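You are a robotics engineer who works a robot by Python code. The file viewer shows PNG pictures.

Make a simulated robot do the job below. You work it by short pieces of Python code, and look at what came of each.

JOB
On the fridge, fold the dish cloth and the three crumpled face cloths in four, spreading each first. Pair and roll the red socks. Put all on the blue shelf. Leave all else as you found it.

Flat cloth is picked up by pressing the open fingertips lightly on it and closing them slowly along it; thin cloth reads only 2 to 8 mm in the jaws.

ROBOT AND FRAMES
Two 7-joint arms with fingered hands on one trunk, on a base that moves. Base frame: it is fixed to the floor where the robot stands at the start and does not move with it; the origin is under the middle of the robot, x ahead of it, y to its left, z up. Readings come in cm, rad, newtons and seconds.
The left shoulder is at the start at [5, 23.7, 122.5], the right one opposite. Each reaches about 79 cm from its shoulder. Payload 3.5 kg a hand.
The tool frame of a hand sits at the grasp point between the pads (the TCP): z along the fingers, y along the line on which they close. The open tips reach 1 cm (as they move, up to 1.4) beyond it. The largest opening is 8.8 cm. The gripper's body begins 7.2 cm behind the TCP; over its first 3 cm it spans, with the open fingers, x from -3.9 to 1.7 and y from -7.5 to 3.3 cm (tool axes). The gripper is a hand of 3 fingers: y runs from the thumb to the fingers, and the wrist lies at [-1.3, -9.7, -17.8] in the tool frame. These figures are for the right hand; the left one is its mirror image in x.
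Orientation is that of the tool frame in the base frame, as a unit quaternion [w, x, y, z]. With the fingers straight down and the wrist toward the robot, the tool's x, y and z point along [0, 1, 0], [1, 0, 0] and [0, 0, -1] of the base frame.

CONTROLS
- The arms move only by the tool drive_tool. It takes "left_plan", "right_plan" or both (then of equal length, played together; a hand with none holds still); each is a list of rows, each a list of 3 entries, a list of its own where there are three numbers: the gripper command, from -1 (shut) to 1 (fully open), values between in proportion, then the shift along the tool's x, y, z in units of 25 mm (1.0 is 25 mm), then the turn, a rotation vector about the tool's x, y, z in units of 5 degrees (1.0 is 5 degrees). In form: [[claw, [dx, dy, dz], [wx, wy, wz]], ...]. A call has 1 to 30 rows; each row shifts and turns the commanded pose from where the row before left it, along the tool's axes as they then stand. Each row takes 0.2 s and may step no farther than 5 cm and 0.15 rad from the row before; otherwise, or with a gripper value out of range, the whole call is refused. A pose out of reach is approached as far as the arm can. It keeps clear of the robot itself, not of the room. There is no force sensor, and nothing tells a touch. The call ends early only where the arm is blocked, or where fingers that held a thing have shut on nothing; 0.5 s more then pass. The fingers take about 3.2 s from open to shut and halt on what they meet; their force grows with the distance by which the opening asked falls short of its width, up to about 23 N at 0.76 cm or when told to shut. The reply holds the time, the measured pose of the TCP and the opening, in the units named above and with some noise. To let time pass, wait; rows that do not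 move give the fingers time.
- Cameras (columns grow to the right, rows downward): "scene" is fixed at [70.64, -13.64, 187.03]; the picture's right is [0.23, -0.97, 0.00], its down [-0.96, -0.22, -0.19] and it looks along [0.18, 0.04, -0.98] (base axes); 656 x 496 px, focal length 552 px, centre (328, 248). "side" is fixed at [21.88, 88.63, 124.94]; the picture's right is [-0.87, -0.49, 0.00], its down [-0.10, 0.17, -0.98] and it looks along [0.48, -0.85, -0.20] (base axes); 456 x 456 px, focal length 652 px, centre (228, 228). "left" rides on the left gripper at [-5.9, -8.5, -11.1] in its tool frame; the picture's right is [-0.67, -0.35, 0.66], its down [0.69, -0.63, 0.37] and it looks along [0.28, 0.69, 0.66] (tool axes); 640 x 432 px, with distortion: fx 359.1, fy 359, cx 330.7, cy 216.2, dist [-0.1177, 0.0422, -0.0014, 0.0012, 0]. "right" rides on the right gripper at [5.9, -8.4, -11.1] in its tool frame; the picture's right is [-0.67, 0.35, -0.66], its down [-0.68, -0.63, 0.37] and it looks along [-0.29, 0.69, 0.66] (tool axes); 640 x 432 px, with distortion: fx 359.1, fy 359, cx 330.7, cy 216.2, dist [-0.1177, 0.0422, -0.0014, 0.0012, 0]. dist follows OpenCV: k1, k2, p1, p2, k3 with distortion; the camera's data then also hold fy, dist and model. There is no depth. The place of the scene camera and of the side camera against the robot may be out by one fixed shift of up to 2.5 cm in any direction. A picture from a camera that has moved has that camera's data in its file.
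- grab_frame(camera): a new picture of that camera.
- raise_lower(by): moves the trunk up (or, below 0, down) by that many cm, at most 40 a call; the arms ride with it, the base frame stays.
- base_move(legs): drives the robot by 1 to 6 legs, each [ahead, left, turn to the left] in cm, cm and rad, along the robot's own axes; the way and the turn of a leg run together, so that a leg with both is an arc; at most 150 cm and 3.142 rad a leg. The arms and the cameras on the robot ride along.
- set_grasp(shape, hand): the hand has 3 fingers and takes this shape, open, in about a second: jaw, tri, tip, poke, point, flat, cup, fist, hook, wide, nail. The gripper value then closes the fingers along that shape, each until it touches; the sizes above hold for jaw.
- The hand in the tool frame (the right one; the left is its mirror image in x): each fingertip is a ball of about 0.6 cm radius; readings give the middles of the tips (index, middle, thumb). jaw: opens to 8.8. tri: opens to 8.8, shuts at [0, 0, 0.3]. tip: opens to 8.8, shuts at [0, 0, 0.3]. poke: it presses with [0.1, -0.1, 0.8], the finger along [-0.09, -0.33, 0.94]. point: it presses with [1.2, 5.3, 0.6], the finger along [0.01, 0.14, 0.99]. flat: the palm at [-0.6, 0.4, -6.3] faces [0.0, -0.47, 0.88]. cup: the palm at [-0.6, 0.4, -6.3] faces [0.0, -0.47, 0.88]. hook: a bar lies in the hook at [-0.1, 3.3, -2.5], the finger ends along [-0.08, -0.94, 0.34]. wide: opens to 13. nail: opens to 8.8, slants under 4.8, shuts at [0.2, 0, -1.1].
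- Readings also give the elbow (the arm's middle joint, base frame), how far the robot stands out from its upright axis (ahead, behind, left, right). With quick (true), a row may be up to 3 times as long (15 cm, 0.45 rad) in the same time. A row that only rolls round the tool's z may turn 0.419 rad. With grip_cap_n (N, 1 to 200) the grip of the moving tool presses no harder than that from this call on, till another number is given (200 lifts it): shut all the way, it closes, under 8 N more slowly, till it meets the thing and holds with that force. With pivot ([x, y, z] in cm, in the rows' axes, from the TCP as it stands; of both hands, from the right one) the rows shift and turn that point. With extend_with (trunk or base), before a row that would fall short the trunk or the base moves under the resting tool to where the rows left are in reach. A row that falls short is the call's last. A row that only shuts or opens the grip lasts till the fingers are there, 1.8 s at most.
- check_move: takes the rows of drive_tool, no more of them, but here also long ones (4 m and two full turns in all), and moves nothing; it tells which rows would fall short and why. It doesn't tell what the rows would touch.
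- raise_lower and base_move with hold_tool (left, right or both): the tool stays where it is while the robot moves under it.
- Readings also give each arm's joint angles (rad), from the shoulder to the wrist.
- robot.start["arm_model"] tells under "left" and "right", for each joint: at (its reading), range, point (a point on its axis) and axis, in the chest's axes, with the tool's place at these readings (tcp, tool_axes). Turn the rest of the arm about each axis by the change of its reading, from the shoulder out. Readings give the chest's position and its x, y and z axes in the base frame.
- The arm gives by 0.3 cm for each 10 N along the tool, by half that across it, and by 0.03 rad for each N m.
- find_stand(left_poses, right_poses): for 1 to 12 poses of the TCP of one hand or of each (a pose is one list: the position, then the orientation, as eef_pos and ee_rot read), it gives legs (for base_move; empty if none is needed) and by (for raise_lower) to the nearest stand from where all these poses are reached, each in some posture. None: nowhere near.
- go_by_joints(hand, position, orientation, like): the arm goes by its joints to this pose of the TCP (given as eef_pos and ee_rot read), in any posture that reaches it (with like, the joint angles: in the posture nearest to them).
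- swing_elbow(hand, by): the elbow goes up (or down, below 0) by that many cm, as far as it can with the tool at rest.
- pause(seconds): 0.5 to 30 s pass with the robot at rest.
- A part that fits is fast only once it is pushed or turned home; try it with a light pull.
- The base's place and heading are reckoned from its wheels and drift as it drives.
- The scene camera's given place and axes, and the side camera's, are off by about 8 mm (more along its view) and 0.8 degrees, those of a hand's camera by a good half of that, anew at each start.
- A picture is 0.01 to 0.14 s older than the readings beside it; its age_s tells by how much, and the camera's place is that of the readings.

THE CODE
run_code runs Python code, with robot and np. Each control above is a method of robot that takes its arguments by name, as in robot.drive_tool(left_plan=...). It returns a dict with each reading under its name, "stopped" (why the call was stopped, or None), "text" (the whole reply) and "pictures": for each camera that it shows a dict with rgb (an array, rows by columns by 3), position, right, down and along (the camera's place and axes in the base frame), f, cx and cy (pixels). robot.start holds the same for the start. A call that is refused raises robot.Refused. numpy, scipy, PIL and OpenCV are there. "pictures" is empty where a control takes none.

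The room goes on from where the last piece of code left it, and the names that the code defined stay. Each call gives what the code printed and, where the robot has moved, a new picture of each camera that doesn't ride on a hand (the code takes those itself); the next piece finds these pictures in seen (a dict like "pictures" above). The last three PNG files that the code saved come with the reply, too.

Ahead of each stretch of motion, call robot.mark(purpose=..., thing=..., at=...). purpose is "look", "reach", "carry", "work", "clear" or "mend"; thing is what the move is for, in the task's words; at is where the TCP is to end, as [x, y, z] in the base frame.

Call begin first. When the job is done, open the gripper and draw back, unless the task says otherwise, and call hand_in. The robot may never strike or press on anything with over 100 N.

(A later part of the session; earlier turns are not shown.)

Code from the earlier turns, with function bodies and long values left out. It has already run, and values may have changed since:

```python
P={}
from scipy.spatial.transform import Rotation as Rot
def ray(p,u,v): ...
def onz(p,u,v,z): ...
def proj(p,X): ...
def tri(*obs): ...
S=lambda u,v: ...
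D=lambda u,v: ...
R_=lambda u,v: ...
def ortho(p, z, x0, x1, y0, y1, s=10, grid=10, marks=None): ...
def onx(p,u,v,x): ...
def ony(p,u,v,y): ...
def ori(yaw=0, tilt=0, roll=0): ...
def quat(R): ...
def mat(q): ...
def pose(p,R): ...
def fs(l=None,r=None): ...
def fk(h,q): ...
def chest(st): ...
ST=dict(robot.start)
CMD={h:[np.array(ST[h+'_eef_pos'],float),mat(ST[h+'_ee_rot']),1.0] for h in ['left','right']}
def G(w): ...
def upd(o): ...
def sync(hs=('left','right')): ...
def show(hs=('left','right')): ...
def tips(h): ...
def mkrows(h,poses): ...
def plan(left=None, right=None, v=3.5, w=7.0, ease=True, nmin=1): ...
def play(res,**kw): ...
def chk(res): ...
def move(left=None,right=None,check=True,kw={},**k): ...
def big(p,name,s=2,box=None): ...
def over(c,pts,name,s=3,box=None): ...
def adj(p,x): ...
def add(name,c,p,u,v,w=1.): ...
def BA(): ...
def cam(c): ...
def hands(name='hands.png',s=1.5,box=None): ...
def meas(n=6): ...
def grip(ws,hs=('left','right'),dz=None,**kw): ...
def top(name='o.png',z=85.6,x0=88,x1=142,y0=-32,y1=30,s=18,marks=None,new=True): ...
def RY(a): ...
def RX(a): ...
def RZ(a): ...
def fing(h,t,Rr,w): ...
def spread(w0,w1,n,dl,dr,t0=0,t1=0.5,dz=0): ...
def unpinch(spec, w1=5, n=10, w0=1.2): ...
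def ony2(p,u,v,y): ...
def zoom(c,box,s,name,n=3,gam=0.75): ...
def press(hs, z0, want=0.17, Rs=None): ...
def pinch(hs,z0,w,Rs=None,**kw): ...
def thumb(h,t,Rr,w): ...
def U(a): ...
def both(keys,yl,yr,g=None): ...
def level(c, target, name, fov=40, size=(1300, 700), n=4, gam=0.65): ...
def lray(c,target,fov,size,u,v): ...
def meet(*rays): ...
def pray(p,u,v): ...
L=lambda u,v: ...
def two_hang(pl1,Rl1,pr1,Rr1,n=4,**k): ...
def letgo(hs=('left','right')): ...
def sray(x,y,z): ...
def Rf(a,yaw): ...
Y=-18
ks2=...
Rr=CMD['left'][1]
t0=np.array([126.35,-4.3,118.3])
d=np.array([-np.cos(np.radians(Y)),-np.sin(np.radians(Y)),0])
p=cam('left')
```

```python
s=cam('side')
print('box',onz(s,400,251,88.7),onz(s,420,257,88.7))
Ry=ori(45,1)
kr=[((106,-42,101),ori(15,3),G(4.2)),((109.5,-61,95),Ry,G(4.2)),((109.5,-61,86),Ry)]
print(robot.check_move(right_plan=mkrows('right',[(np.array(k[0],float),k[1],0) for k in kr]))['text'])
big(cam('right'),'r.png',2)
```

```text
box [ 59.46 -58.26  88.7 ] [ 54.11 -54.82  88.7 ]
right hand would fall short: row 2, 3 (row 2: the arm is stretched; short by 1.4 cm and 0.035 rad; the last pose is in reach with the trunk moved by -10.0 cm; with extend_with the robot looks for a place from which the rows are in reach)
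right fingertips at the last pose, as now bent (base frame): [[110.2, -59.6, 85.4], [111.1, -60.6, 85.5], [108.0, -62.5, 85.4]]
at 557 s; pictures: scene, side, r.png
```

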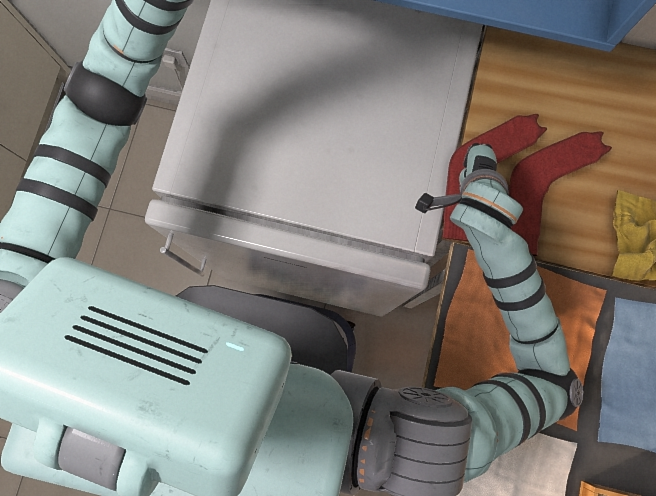

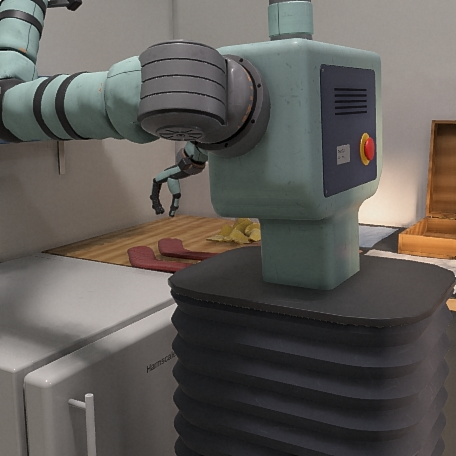

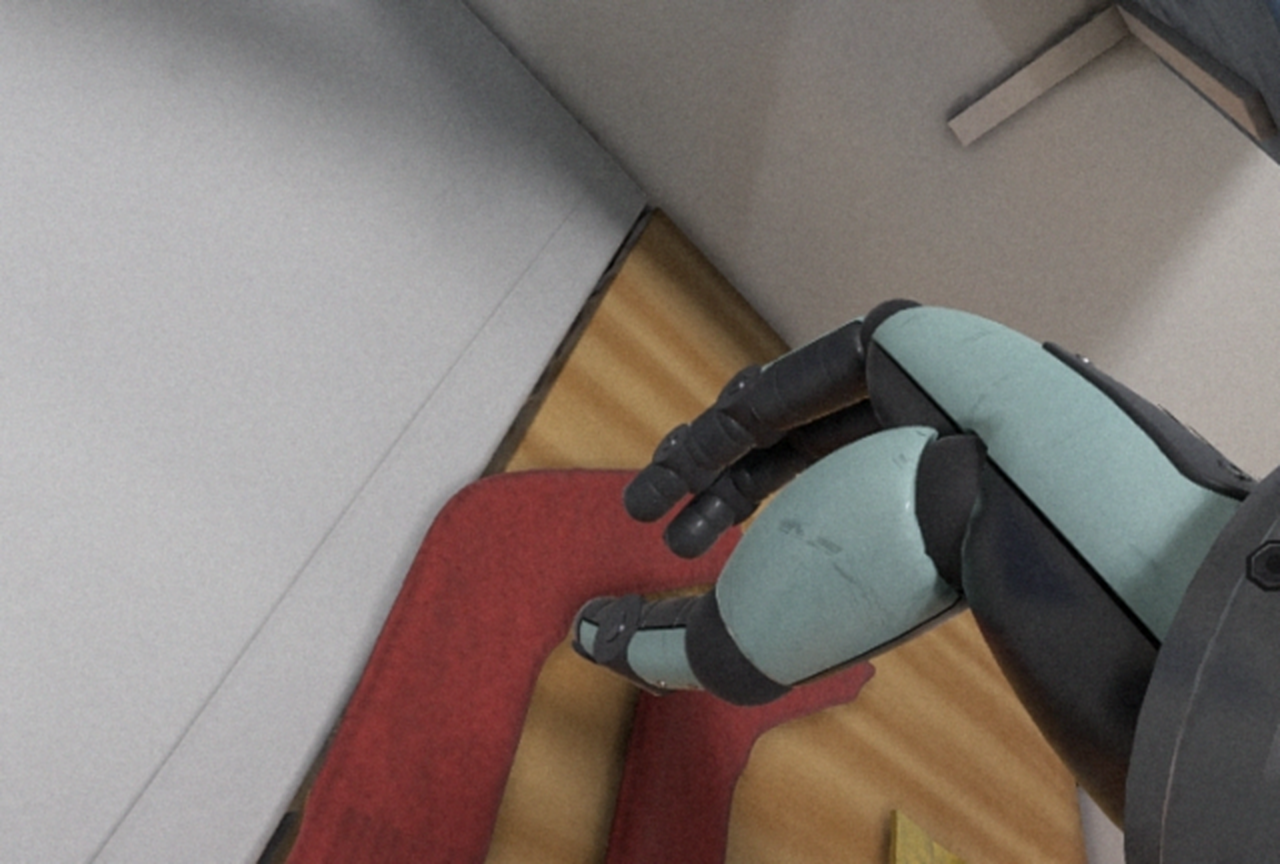

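```python
robot.mark(purpose='reach',thing='yellow face cloth',at=[107,-60,104])
move(left=[((109,8,123),ori(-20,12)),((101,16,113),ori(-20,10),G(3.2))],
     right=[((105,-44,103),ori(10,4),G(4.2)),((106,-60,104),ori(28,2),G(4.2))],v=3.5)
show()
p=cam('right'); big(p,'r.png',2)
ortho(p,85.5,92,122,-85,-48,28,grid=5).save('o.png')
def quat(R): 
    q=Rot.from_matrix(R).as_quat(); return [float(q[3]),float(q[0]),float(q[1]),float(q[2])]
print(robot.find_stand(right_poses=[[109.5,-61,86]+quat(ori(40,1))])['text'])
```

```text
t 560.1 stopped None base [59.93, -0.04, -0.001] chest [58.98, -0.21, 123.3]
  left [101.11  15.95 112.75] err [ 0.11 -0.05 -0.25] rot [-0.  -0.1  0.1] w 3.2 elb [83.8, 40.5, 107.8] q [ 0.72  0.72 -0.2   2.43  1.66 -2.33  1.53]
  right [105.8  -60.27 103.7 ] err [-0.2  -0.27 -0.3 ] rot [ 0.1 -0.1 -0.2] w 4.04 elb [73.9, -50.8, 113.7] q [ 0.45  1.13  0.3   1.04  1.97 -1.81 -0.35]
legs: [[0.0, -7.5, 0.0]]
by: -20.0
at 560 s; pictures: scene, side, r.png, o.png
```

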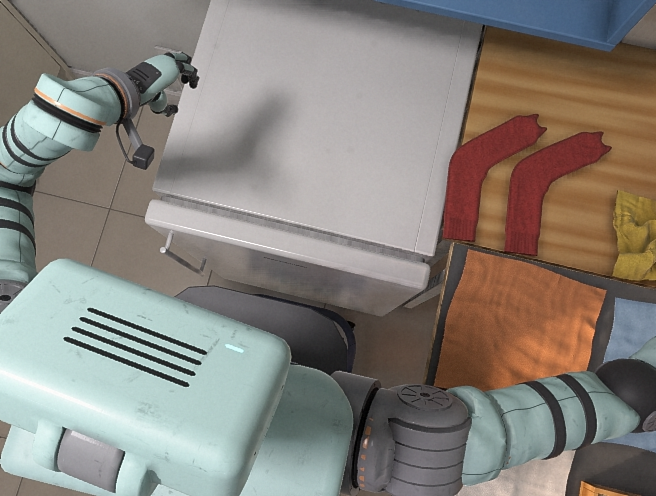

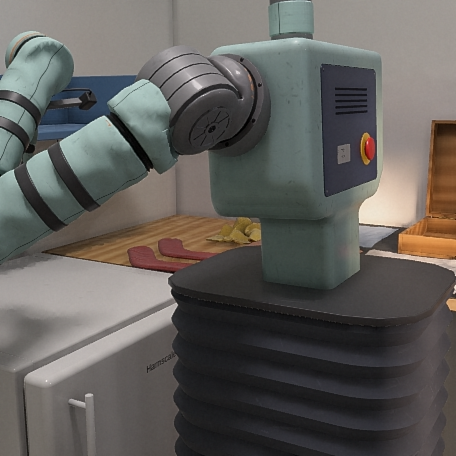

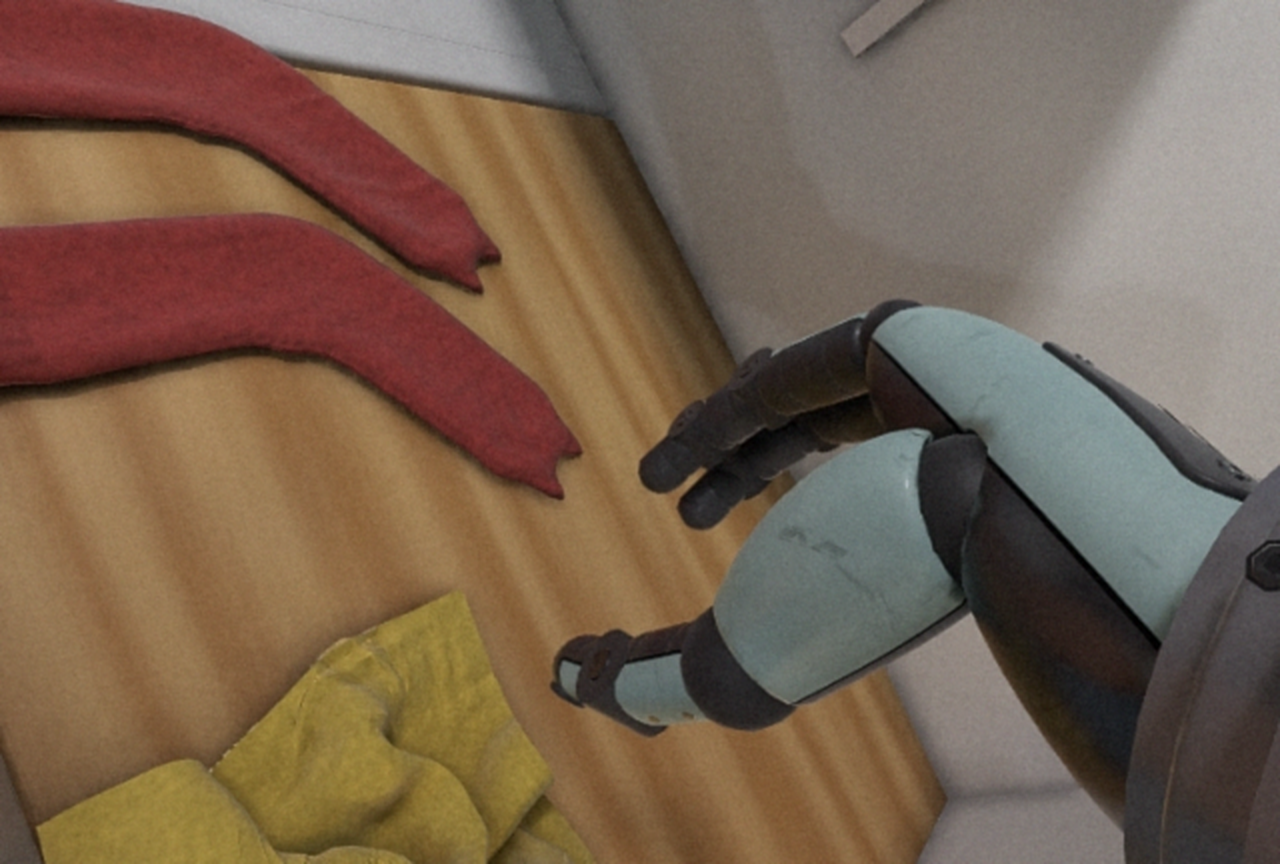

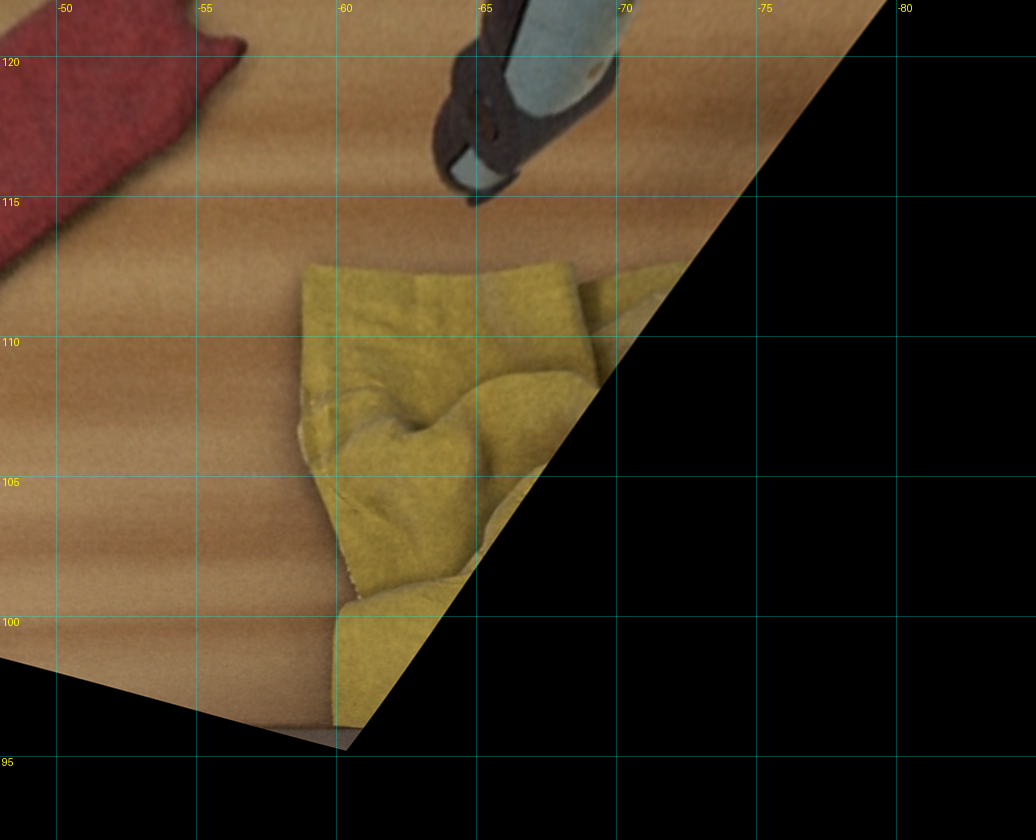

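```python
robot.mark(purpose='reach',thing='yellow face cloth',at=[109.5,-61.9,86])
o=robot.raise_lower(by=-12); upd(o); print(o['text'][:1500])
sync(); show()
for yw in (55,50,45,40,35):
    Ry=ori(yw,1); k=fing('right',(111.1,-60.2,85.8),Ry,3.9)
    print(yw,k[0],robot.check_move(right_plan=mkrows('right',[(k[0]+[0,0,3],Ry,0),k]))['text'][:200])
p=cam('right'); big(p,'r.png',2)
ortho(p,85.5,100,118,-75,-52,40,grid=5).save('o.png')
```

```text
time: 562.1
left_eef_pos: [102.18, 15.97, 98.06]
left_ee_rot: [0.053, 0.816, 0.575, 0.027]
left_width: 3.2
left_shape: jaw
left_fingertips: [[-0.5, 2.16, 0.37], [0.9, 2.18, 0.28], [-0.01, -2.17, 0.15]]
left_joint angles: [0.979, 1.208, -0.494, 2.52, 1.566, -1.794, 1.602]
left_elbow: [85.5, 48.1, 105.8]
right_eef_pos: [105.74, -60.29, 91.82]
right_ee_rot: [0.008, 0.516, 0.856, 0.015]
right_width: 4.04
right_shape: jaw
right_fingertips: [[0.53, 2.76, 0.49], [-0.96, 2.71, 0.26], [0.0, -2.74, 0.31]]
right_joint angles: [0.25, 1.311, 0.342, 1.203, 2.18, -1.642, -0.365]
right_elbow: [72.1, -53.1, 103.4]
trunk travel left (down, up): [-18.7, 26.7]
robot x, y, heading: [59.94, -0.04, -0.001]
stands out: [52.0, 24.0, 55.0, 72.0]
chest position: [62.86, -0.17, 110.86]
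chest axes: [[0.9819, -0.0021, -0.1893], [0.0024, 1.0, 0.0009], [0.1893, -0.0014, 0.9819]]
the left hand was carried 1.1 cm aside
t 562.1 stopped None base [59.94, -0.04, -0.001] chest [62.86, -0.17, 110.86]
  left [102.18  15.97  98.06] err [0. 0. 0.] rot [0. 0. 0.] w 3.2 elb [85.5, 48.1, 105.8] q [ 0.98  1.21 -0.49  2.52  1.57 -1.79  1.6 ]
  right [105.74 -60.29  91.82] err [0. 0. 0.] rot [0. 0. 0.] w 4.04 elb [72.1, -53.1, 103.4] q [ 0.25  1.31  0.34  1.2   2.18 -1.64 -0.36]
55 [109.46 -62.19  86.08] right hand would fall short: row 1, 2 (row 1: the arm is stretched; short by 0.4 cm and 0.035 rad; the last pose is in reach with the trunk moved by -5.0 cm; with extend_with the robot looks for a pla
50 [109.29 -62.04  86.08] every row is in reach
right fingertips at the last pose, as now bent (base frame): [[110.7, -59.6, 85.7], [111.8, -60.5, 85.8], [107.6, -64.0, 85.7]]
45 [109.14 -61.88  86.08] every row is in reach
right fingertips at the last pose, as now bent (base frame): [[110.8, -59.5, 85.7], [111.8, -60.5, 85.8], [107.3, -63.7, 85.7]]
40 [109.   -61.7   86.08] every row is in reach
right fingertips at the last pose, as now bent (base frame): [[110.8, -59.5, 85.7], [111.7, -60.6, 85.8], [107.0, -63.4, 85.7]]
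35 [108.88 -61.51  86.08] every row is in reach
right fingertips at the last pose, as now bent (base frame): [[110.9, -59.5, 85.7], [111.7, -60.6, 85.8], [106.7, -63.0, 85.7]]
at 562 s; pictures: scene, side, r.png, o.png
```

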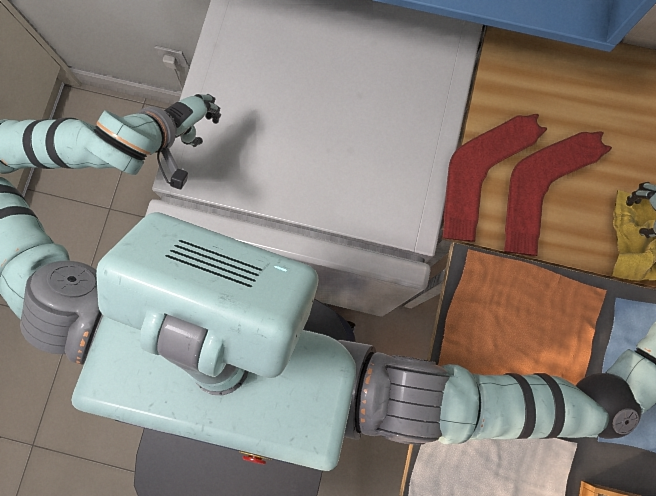

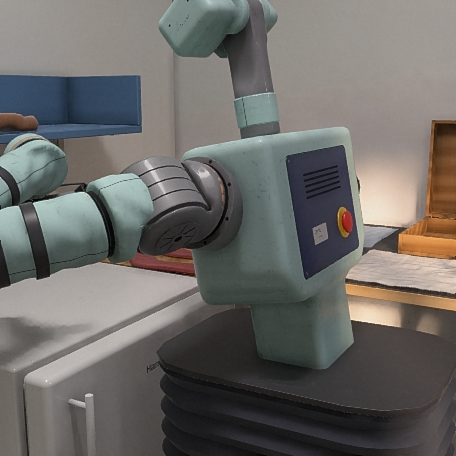

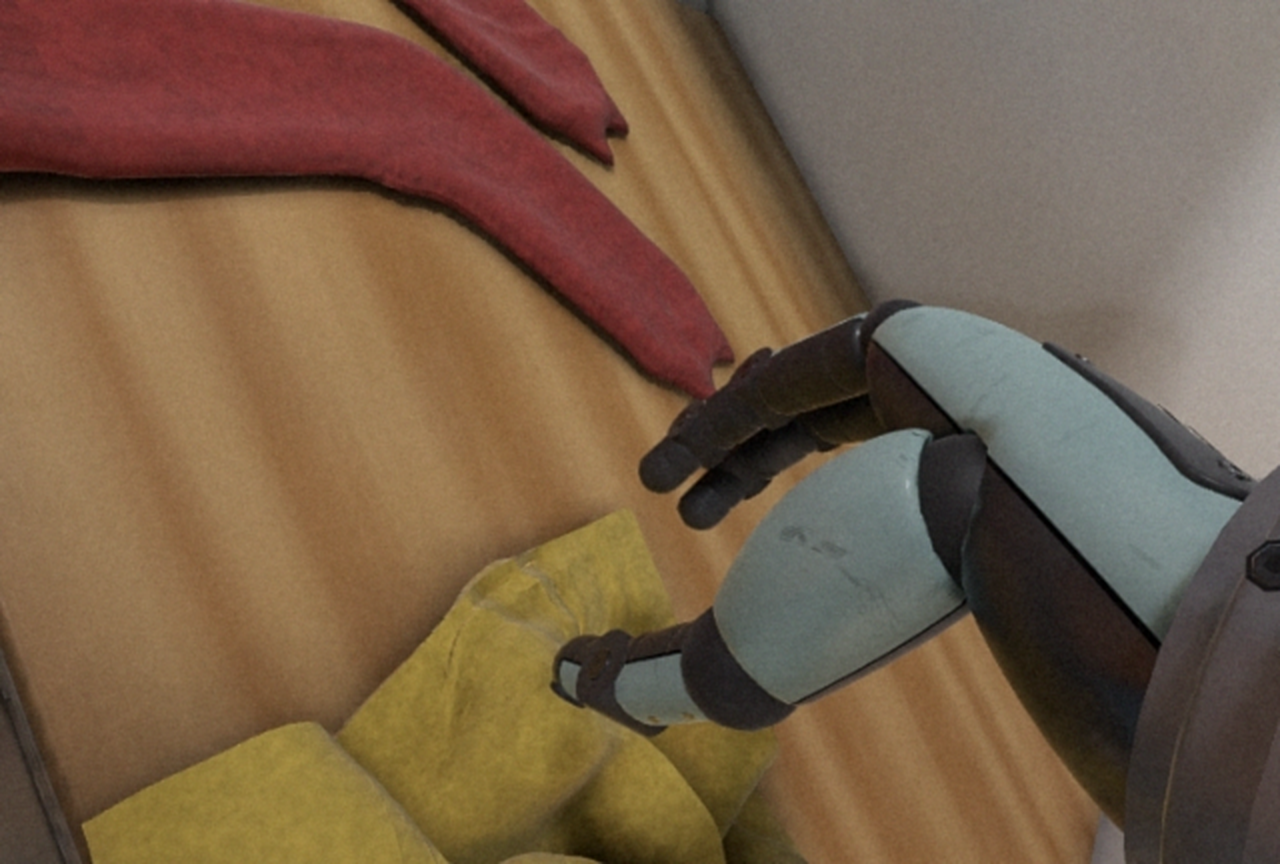

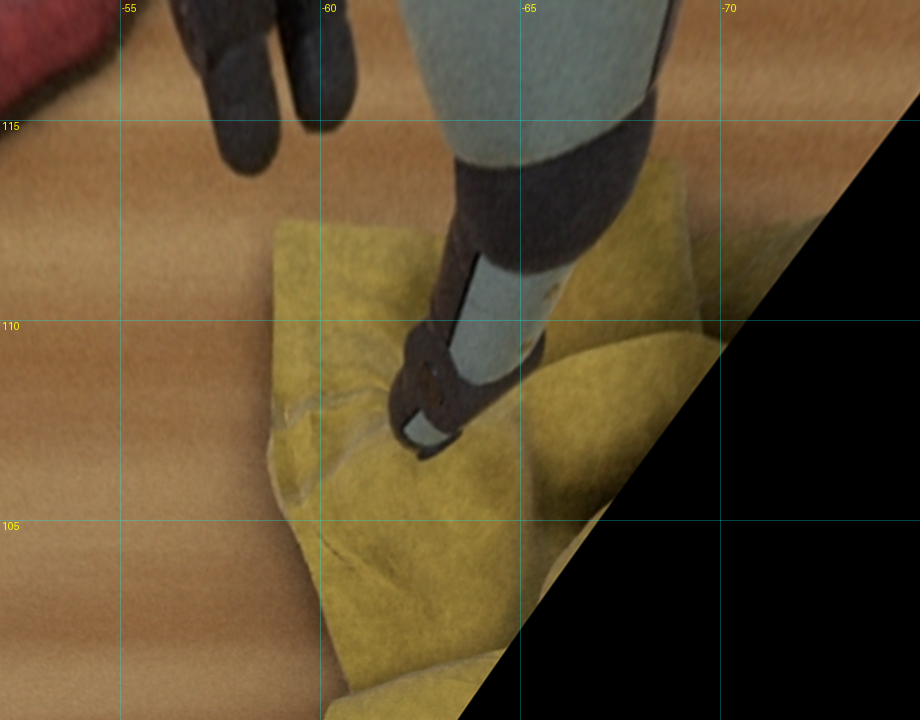

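```python
CMD['left'][0]=CMD['left'][0]+np.array([-0.1,0,0.25]); CMD['right'][0]=CMD['right'][0]+np.array([0.2,0.27,0.3])
Ry=ori(47,1.5); k=fing('right',(111.25,-60.0,85.8),Ry,3.9)
move(right=[(k[0]+[0,0,2.2],Ry,G(3.9))],v=2)
show(['right'])
dz=press(['right'],86.05)
level('right',(109.5,-62,86),'l.png',fov=50,size=(1300,900))
```

```text
t 564.3 stopped None base [59.94, -0.04, -0.001] chest [62.96, -0.18, 110.86]
  right [109.23 -61.9   87.95] err [-0.12 -0.15 -0.3 ] rot [ 0.4 -0.2 -0.2] w 3.88 elb [82.6, -49.8, 104.6] q [ 0.82  1.2   0.08  0.55  2.18 -1.99 -0.82]
  press {'right': (86.24, np.float64(0.19))}
  tips right [[110.62, -59.63, 85.99], [111.53, -60.71, 85.99], [107.49, -63.82, 85.83]]
at 566 s; pictures: scene, side, l.png
```

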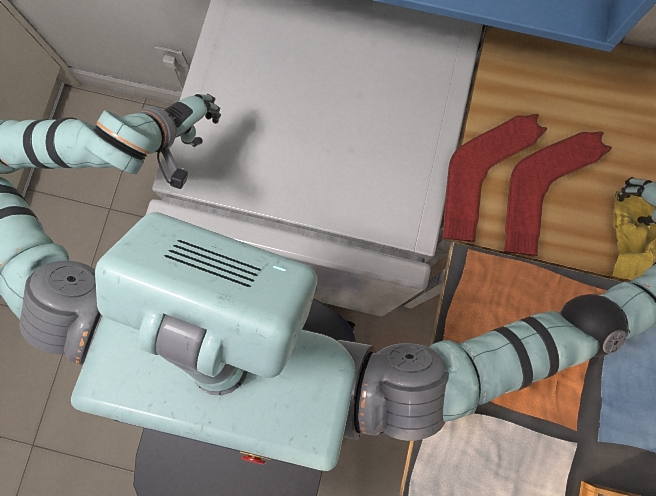

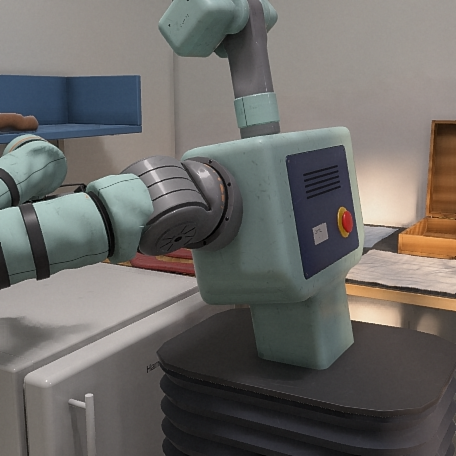

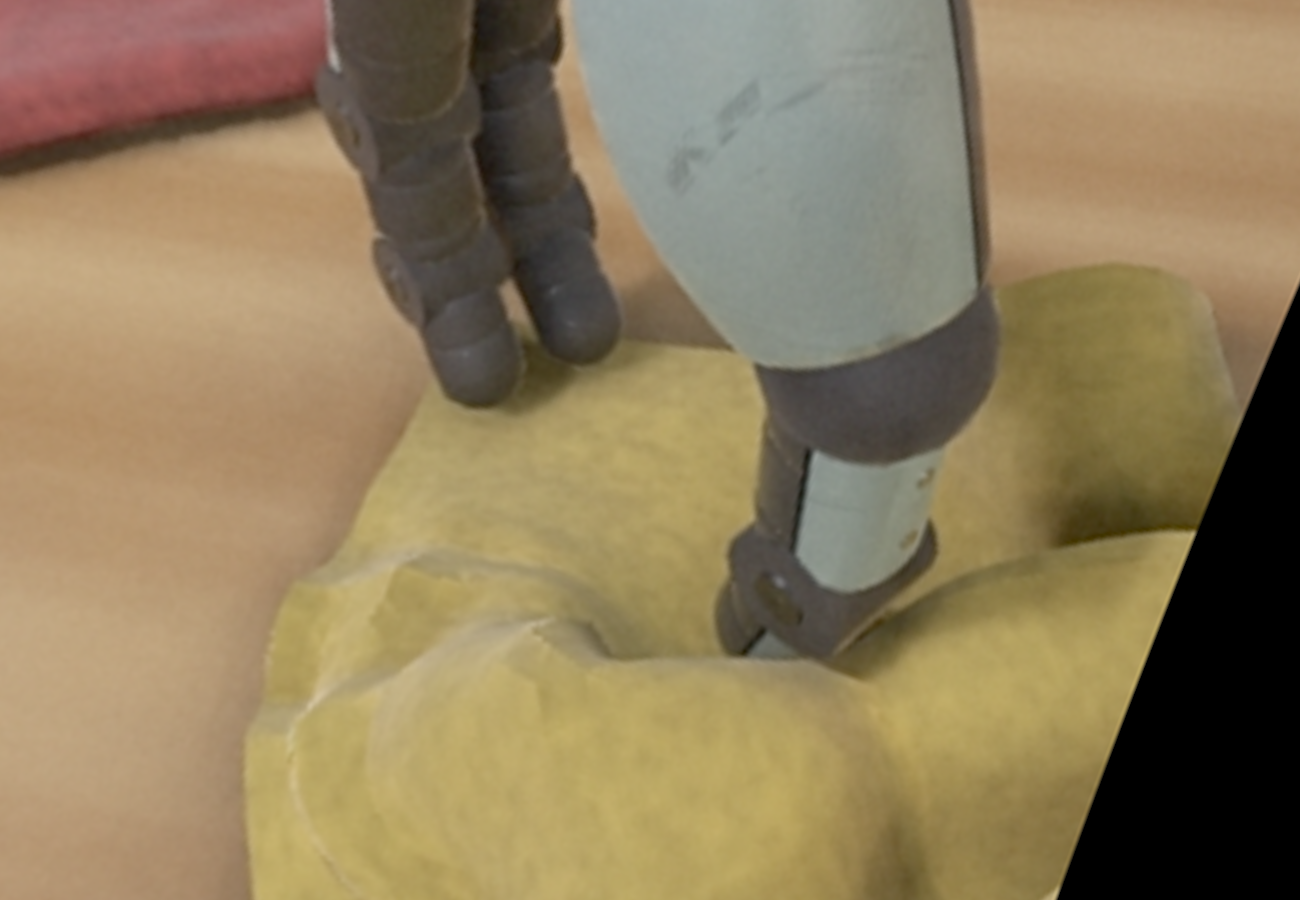

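```python
p,Rr,g=CMD['right']
move(right=[(p+np.array([0,0,-0.08]),ori(47,0))],v=0.7,ease=False,check=False)
print(tips('right'))
grip(list(np.arange(3.5,1.25,-0.4))+[0,0],hs=['right']); show(['right']); print(ST['right_fingertips'])
level('right',(109.5,-62,86),'l.png',fov=50,size=(1300,900))
```

```text
[[110.56 -59.74  85.9 ]
 [111.54 -60.72  85.84]
 [107.46 -63.7   86.01]]
t 568.7 stopped None base [59.93, -0.04, -0.001] chest [62.95, -0.13, 110.85]
  right [109.22 -61.94  85.96] err [-0.13 -0.19 -0.31] rot [ 0.1  0.1 -0.1] w 0.5 elb [83.1, -49.4, 104.1] q [ 0.83  1.18  0.06  0.52  2.13 -1.96 -0.87]
[[0.73, -0.2, -0.08], [-0.87, 0.19, -0.07], [0.09, 1.02, -0.68]]
at 569 s; pictures: scene, side, l.png
```

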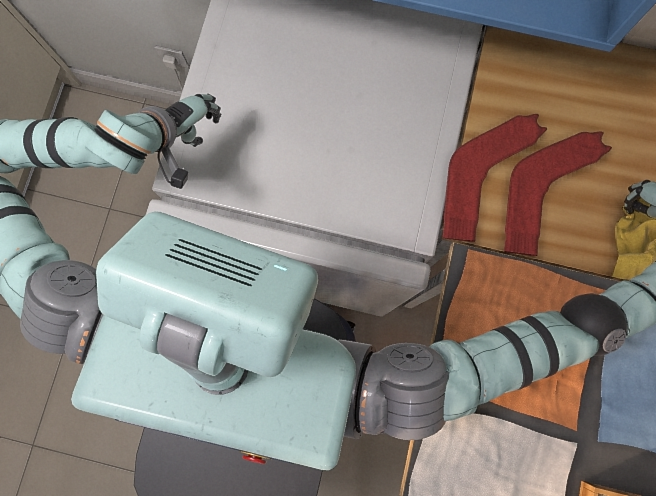

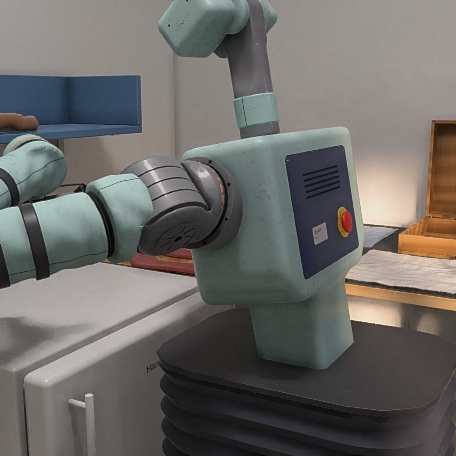

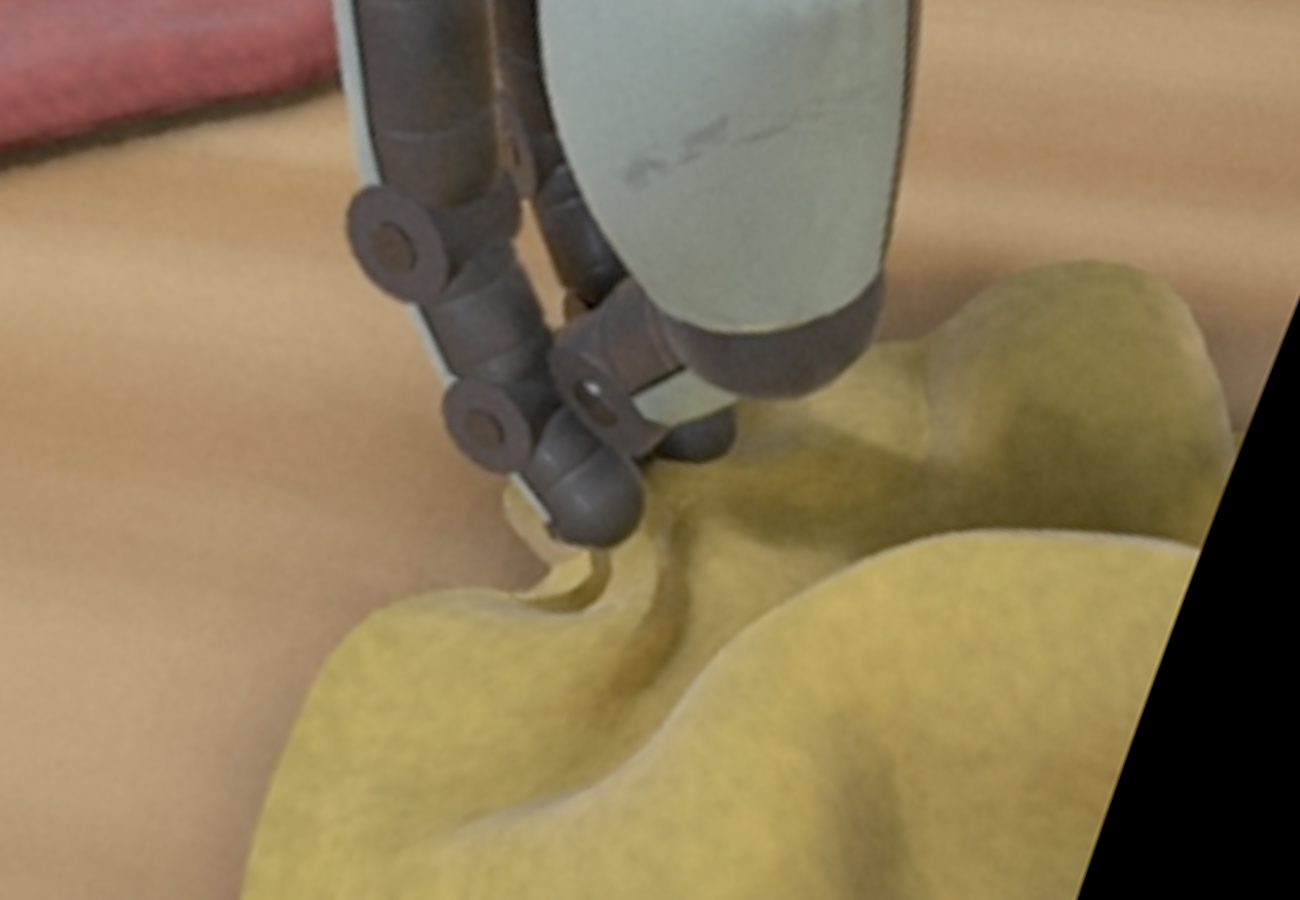

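```python
robot.mark(purpose='carry',thing='yellow face cloth',at=[109.3,-61.7,89])
p,Rr,g=CMD['right']
move(right=[(p+np.array([0,0,2.8]),Rr)],v=1.0,check=False)
show(['right']); print(ST['right_fingertips'])
level('right',(109.5,-62,87),'l.png',fov=55,size=(1300,900))
ortho(P['right'],85.5,100,118,-75,-52,40,grid=5).save('o.png')
```

```text
STOPPED stopped in row 1 (right hand): the held thing left the tool; the commanded pose is now the measured one
t 569.3 stopped stopped in row 1 (right hand): the held thing left the tool; the commanded pose is now the measured one base [59.93, -0.04, -0.001] chest [62.91, -0.13, 110.86]
  right [109.18 -61.92  86.27] err [-0.17 -0.17 -2.8 ] rot [ 0.1  0.1 -0.1] w 0.0 elb [82.9, -49.5, 104.1] q [ 0.82  1.18  0.06  0.53  2.14 -1.96 -0.85]
t 569.3 stopped stopped in row 1 (right hand): the held thing left the tool; the commanded pose is now the measured one base [59.93, -0.04, -0.001] chest [62.91, -0.13, 110.86]
  right [109.18 -61.92  86.27] err [0. 0. 0.] rot [0. 0. 0.] w 0.0 elb [82.9, -49.5, 104.1] q [ 0.82  1.18  0.06  0.53  2.14 -1.96 -0.85]
[[0.59, 0.23, 0.35], [-0.93, 0.16, 0.3], [-0.1, 0.72, -0.24]]
at 569 s; pictures: scene, side, l.png, o.png
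```

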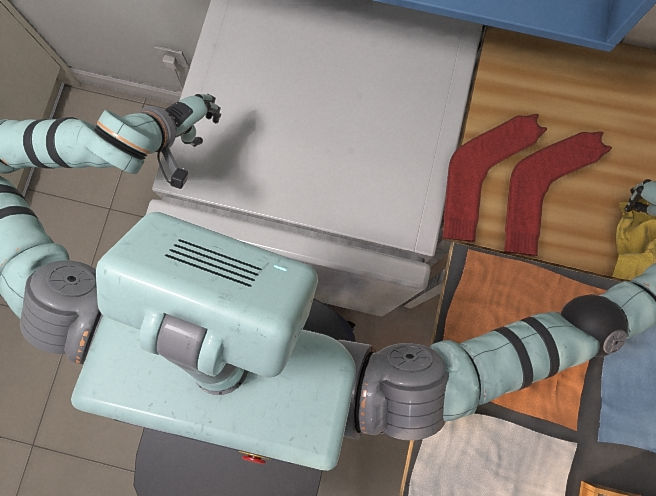

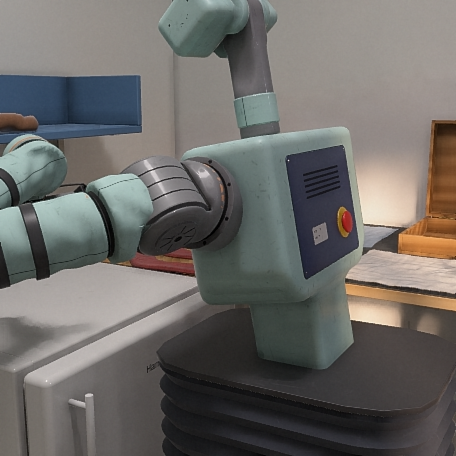

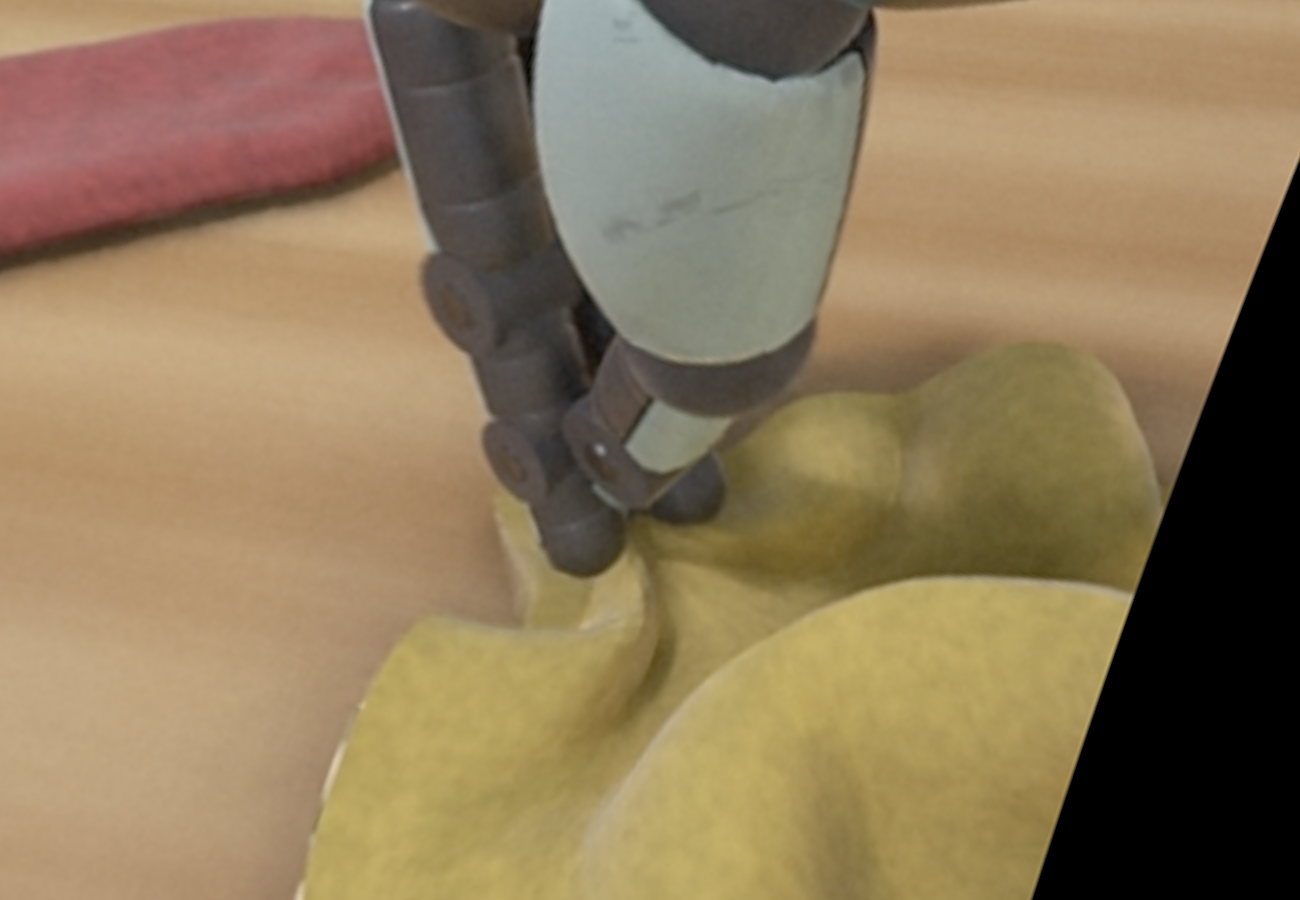

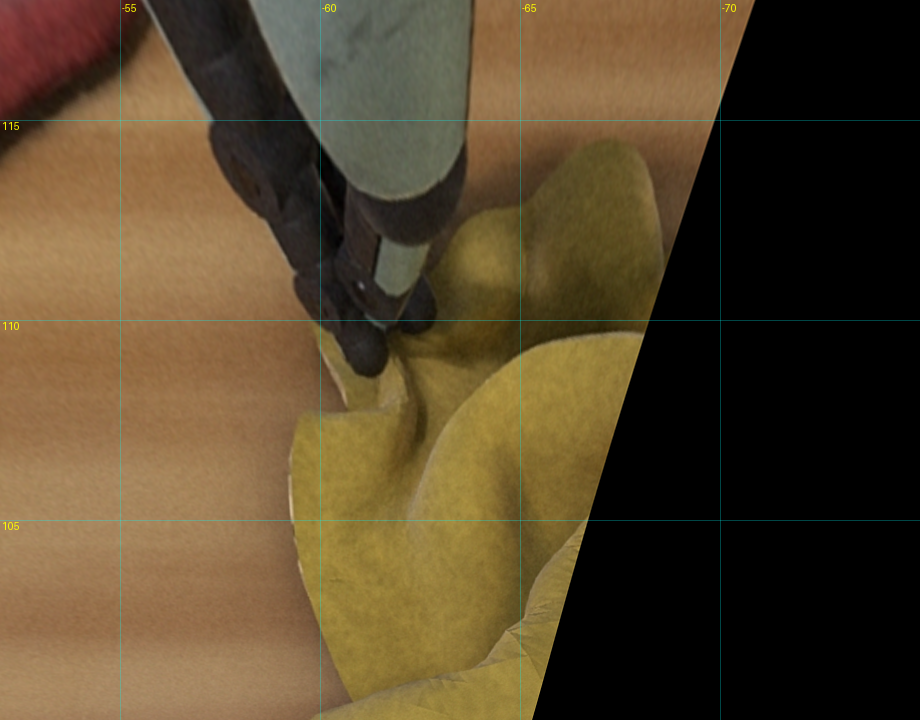

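```python
robot.mark(purpose='mend',thing='yellow face cloth',at=[111.8,-56,86.1])
p=CMD['right'][0]; Ry=ori(47,0)
CMD['right'][0]=p+np.array([0.15,0.18,0.3]); CMD['right'][1]=Ry
move(right=[((109.4,-61.6,86.28),Ry,G(0.3)),((111.9,-55.8,86.28),Ry)],v=1.0,check=False)
show(['right']); print(tips('right'))
level('right',(110,-58,86),'l.png',fov=55,size=(1300,900))
ortho(P['right'],85.5,100,120,-72,-46,36,grid=5).save('o.png')
```

```text
t 571.8 stopped None base [59.93, -0.04, -0.001] chest [62.82, -0.09, 110.87]
  right [111.72 -56.02  86.34] err [-0.18 -0.22  0.06] rot [ 0.2 -0.2 -0.2] w 0.32 elb [81.1, -49.6, 101.3] q [ 0.68  1.14  0.07  0.89  2.13 -1.84 -0.65]
[[112.4  -54.71  85.77]
 [113.23 -55.71  85.86]
 [111.19 -56.55  86.04]]
at 572 s; pictures: scene, side, l.png, o.png
```

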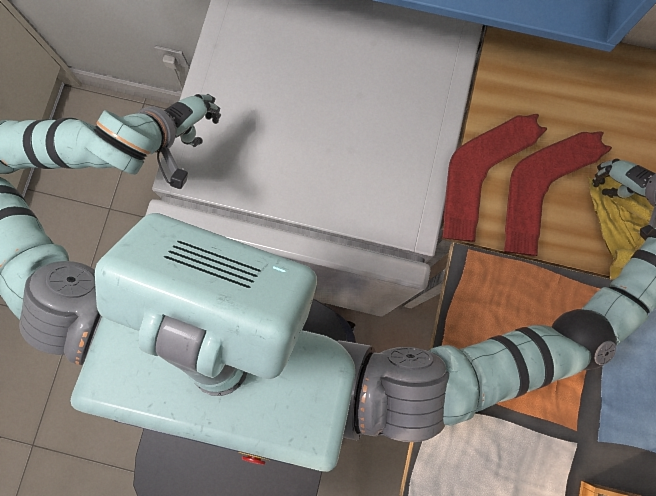

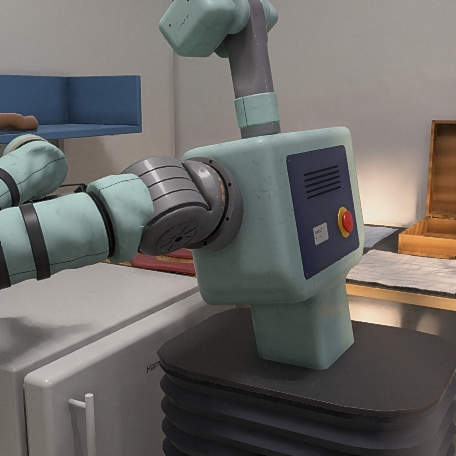

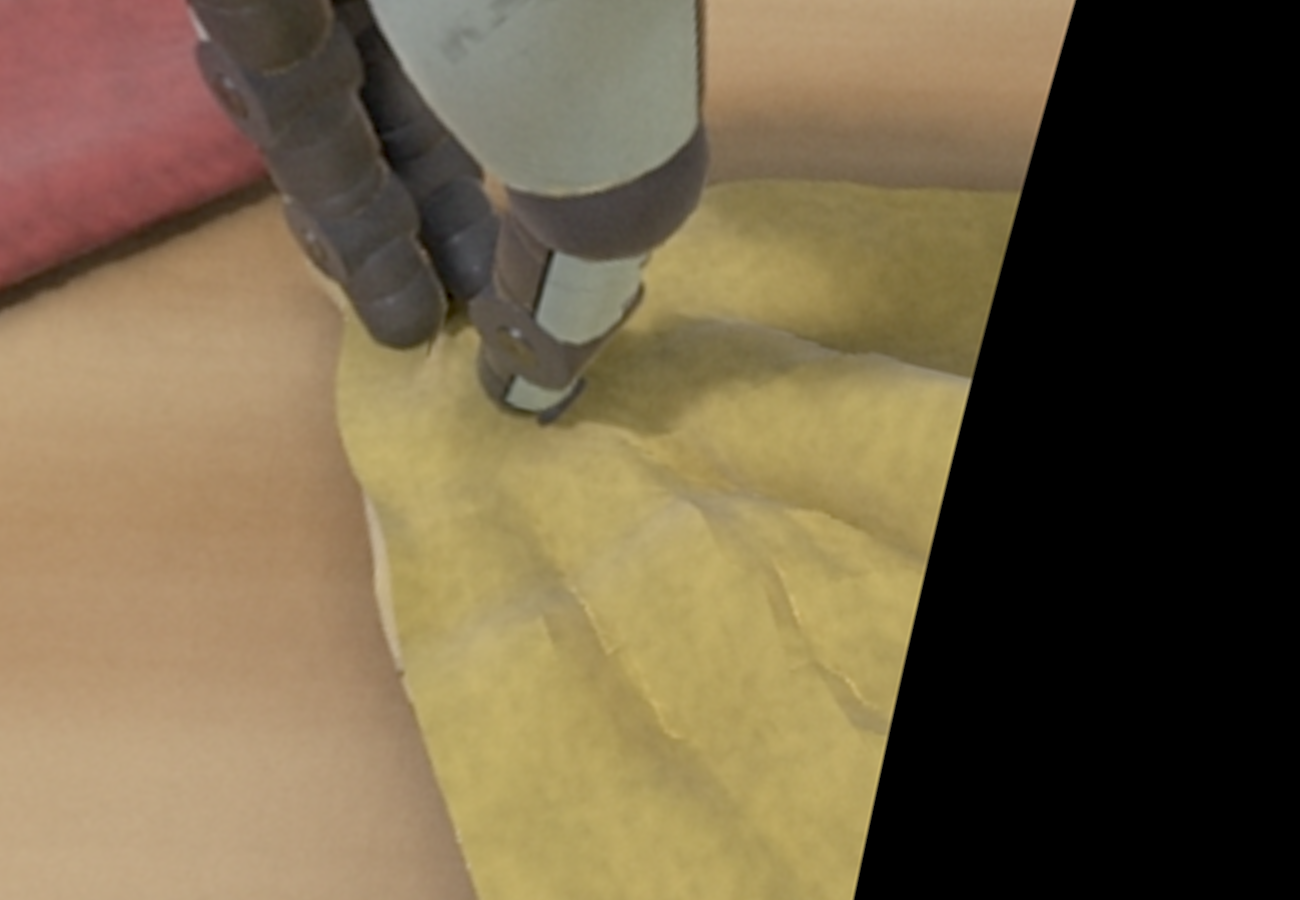

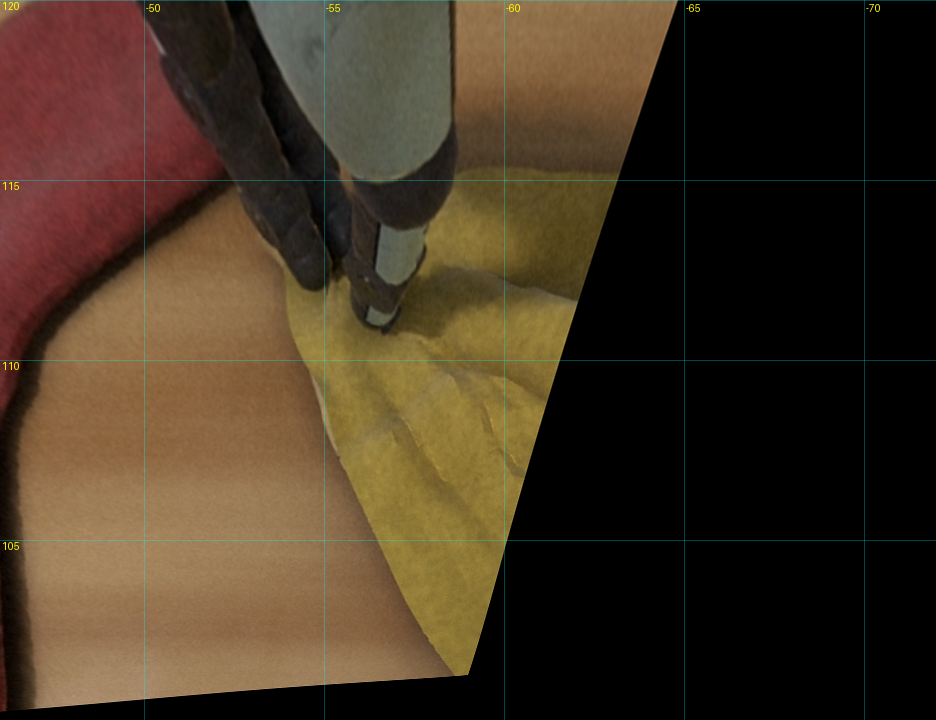

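```python
Ry=ori(53,2); k=fing('right',(112.55,-55.35,85.8),Ry,4.4)
p=CMD['right'][0]
move(right=[(p+np.array([0,0,1.6]),ori(49,1),G(2.5)),(k[0]+[0,0,2.0],Ry,G(4.4))],v=1.0,nmin=7)
show(['right'])
dz=press(['right'],86.05)
level('right',(111,-57,86),'l.png',fov=55,size=(1300,900))
```

```text
t 573.6 stopped None base [59.94, -0.04, -0.001] chest [62.97, -0.17, 110.86]
  right [110.58 -57.71  87.72] err [-0.11 -0.22 -0.3 ] rot [ 0.2  0.  -0.3] w 4.28 elb [82.0, -49.6, 102.8] q [ 0.75  1.16  0.07  0.75  2.23 -2.   -0.74]
  press {'right': (86.26, np.float64(0.21))}
  tips right [[111.88, -55.14, 86.0], [113.04, -55.96, 85.98], [108.8, -59.84, 85.97]]
at 575 s; pictures: scene, side, l.png
```

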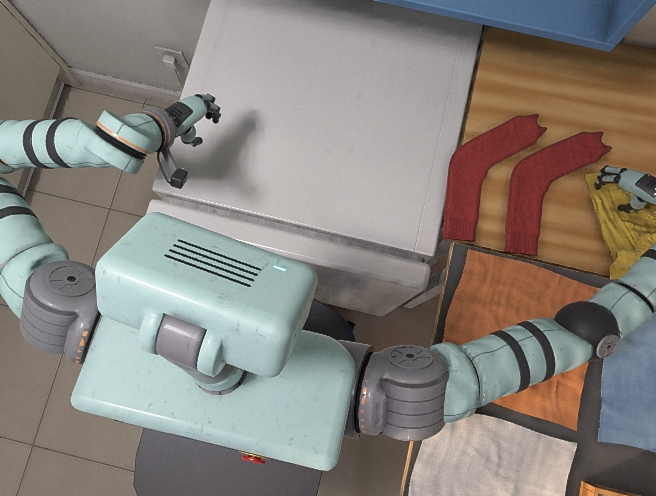

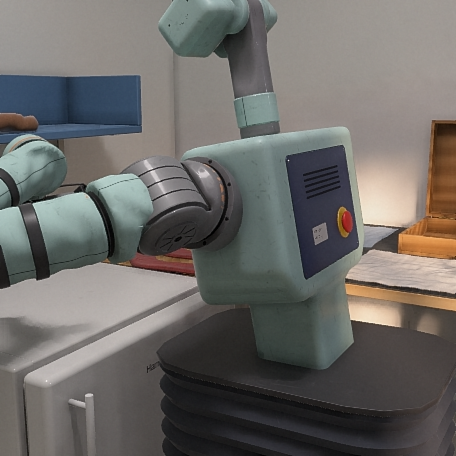

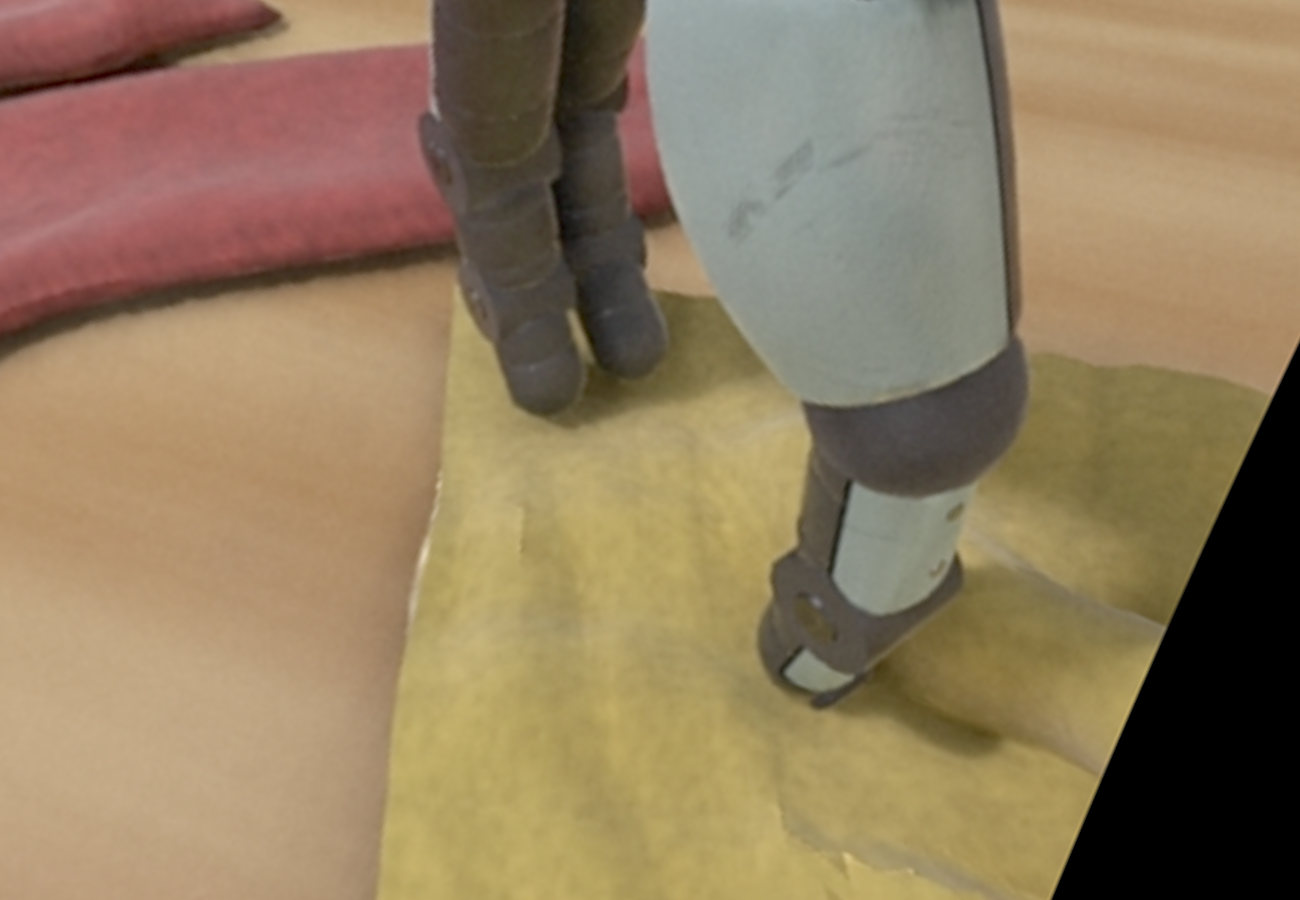

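```python
grip([4.0,3.6,3.2,2.8,2.4,2.0],hs=['right']); show(['right']); print(tips('right'))
level('right',(111,-57,86),'l.png',fov=45,size=(1300,900))
```

```text
t 576.7 stopped None base [59.94, -0.04, -0.001] chest [62.94, -0.13, 110.86]
  right [110.56 -57.65  86.15] err [-0.13 -0.16 -0.2 ] rot [ 0.1  0.  -0.3] w 1.7 elb [82.1, -49.3, 102.2] q [ 0.74  1.14  0.07  0.73  2.21 -1.97 -0.78]
[[110.89 -56.38  86.  ]
 [112.1  -57.    85.94]
 [109.94 -58.18  85.93]]
at 577 s; pictures: scene, side, l.png
```

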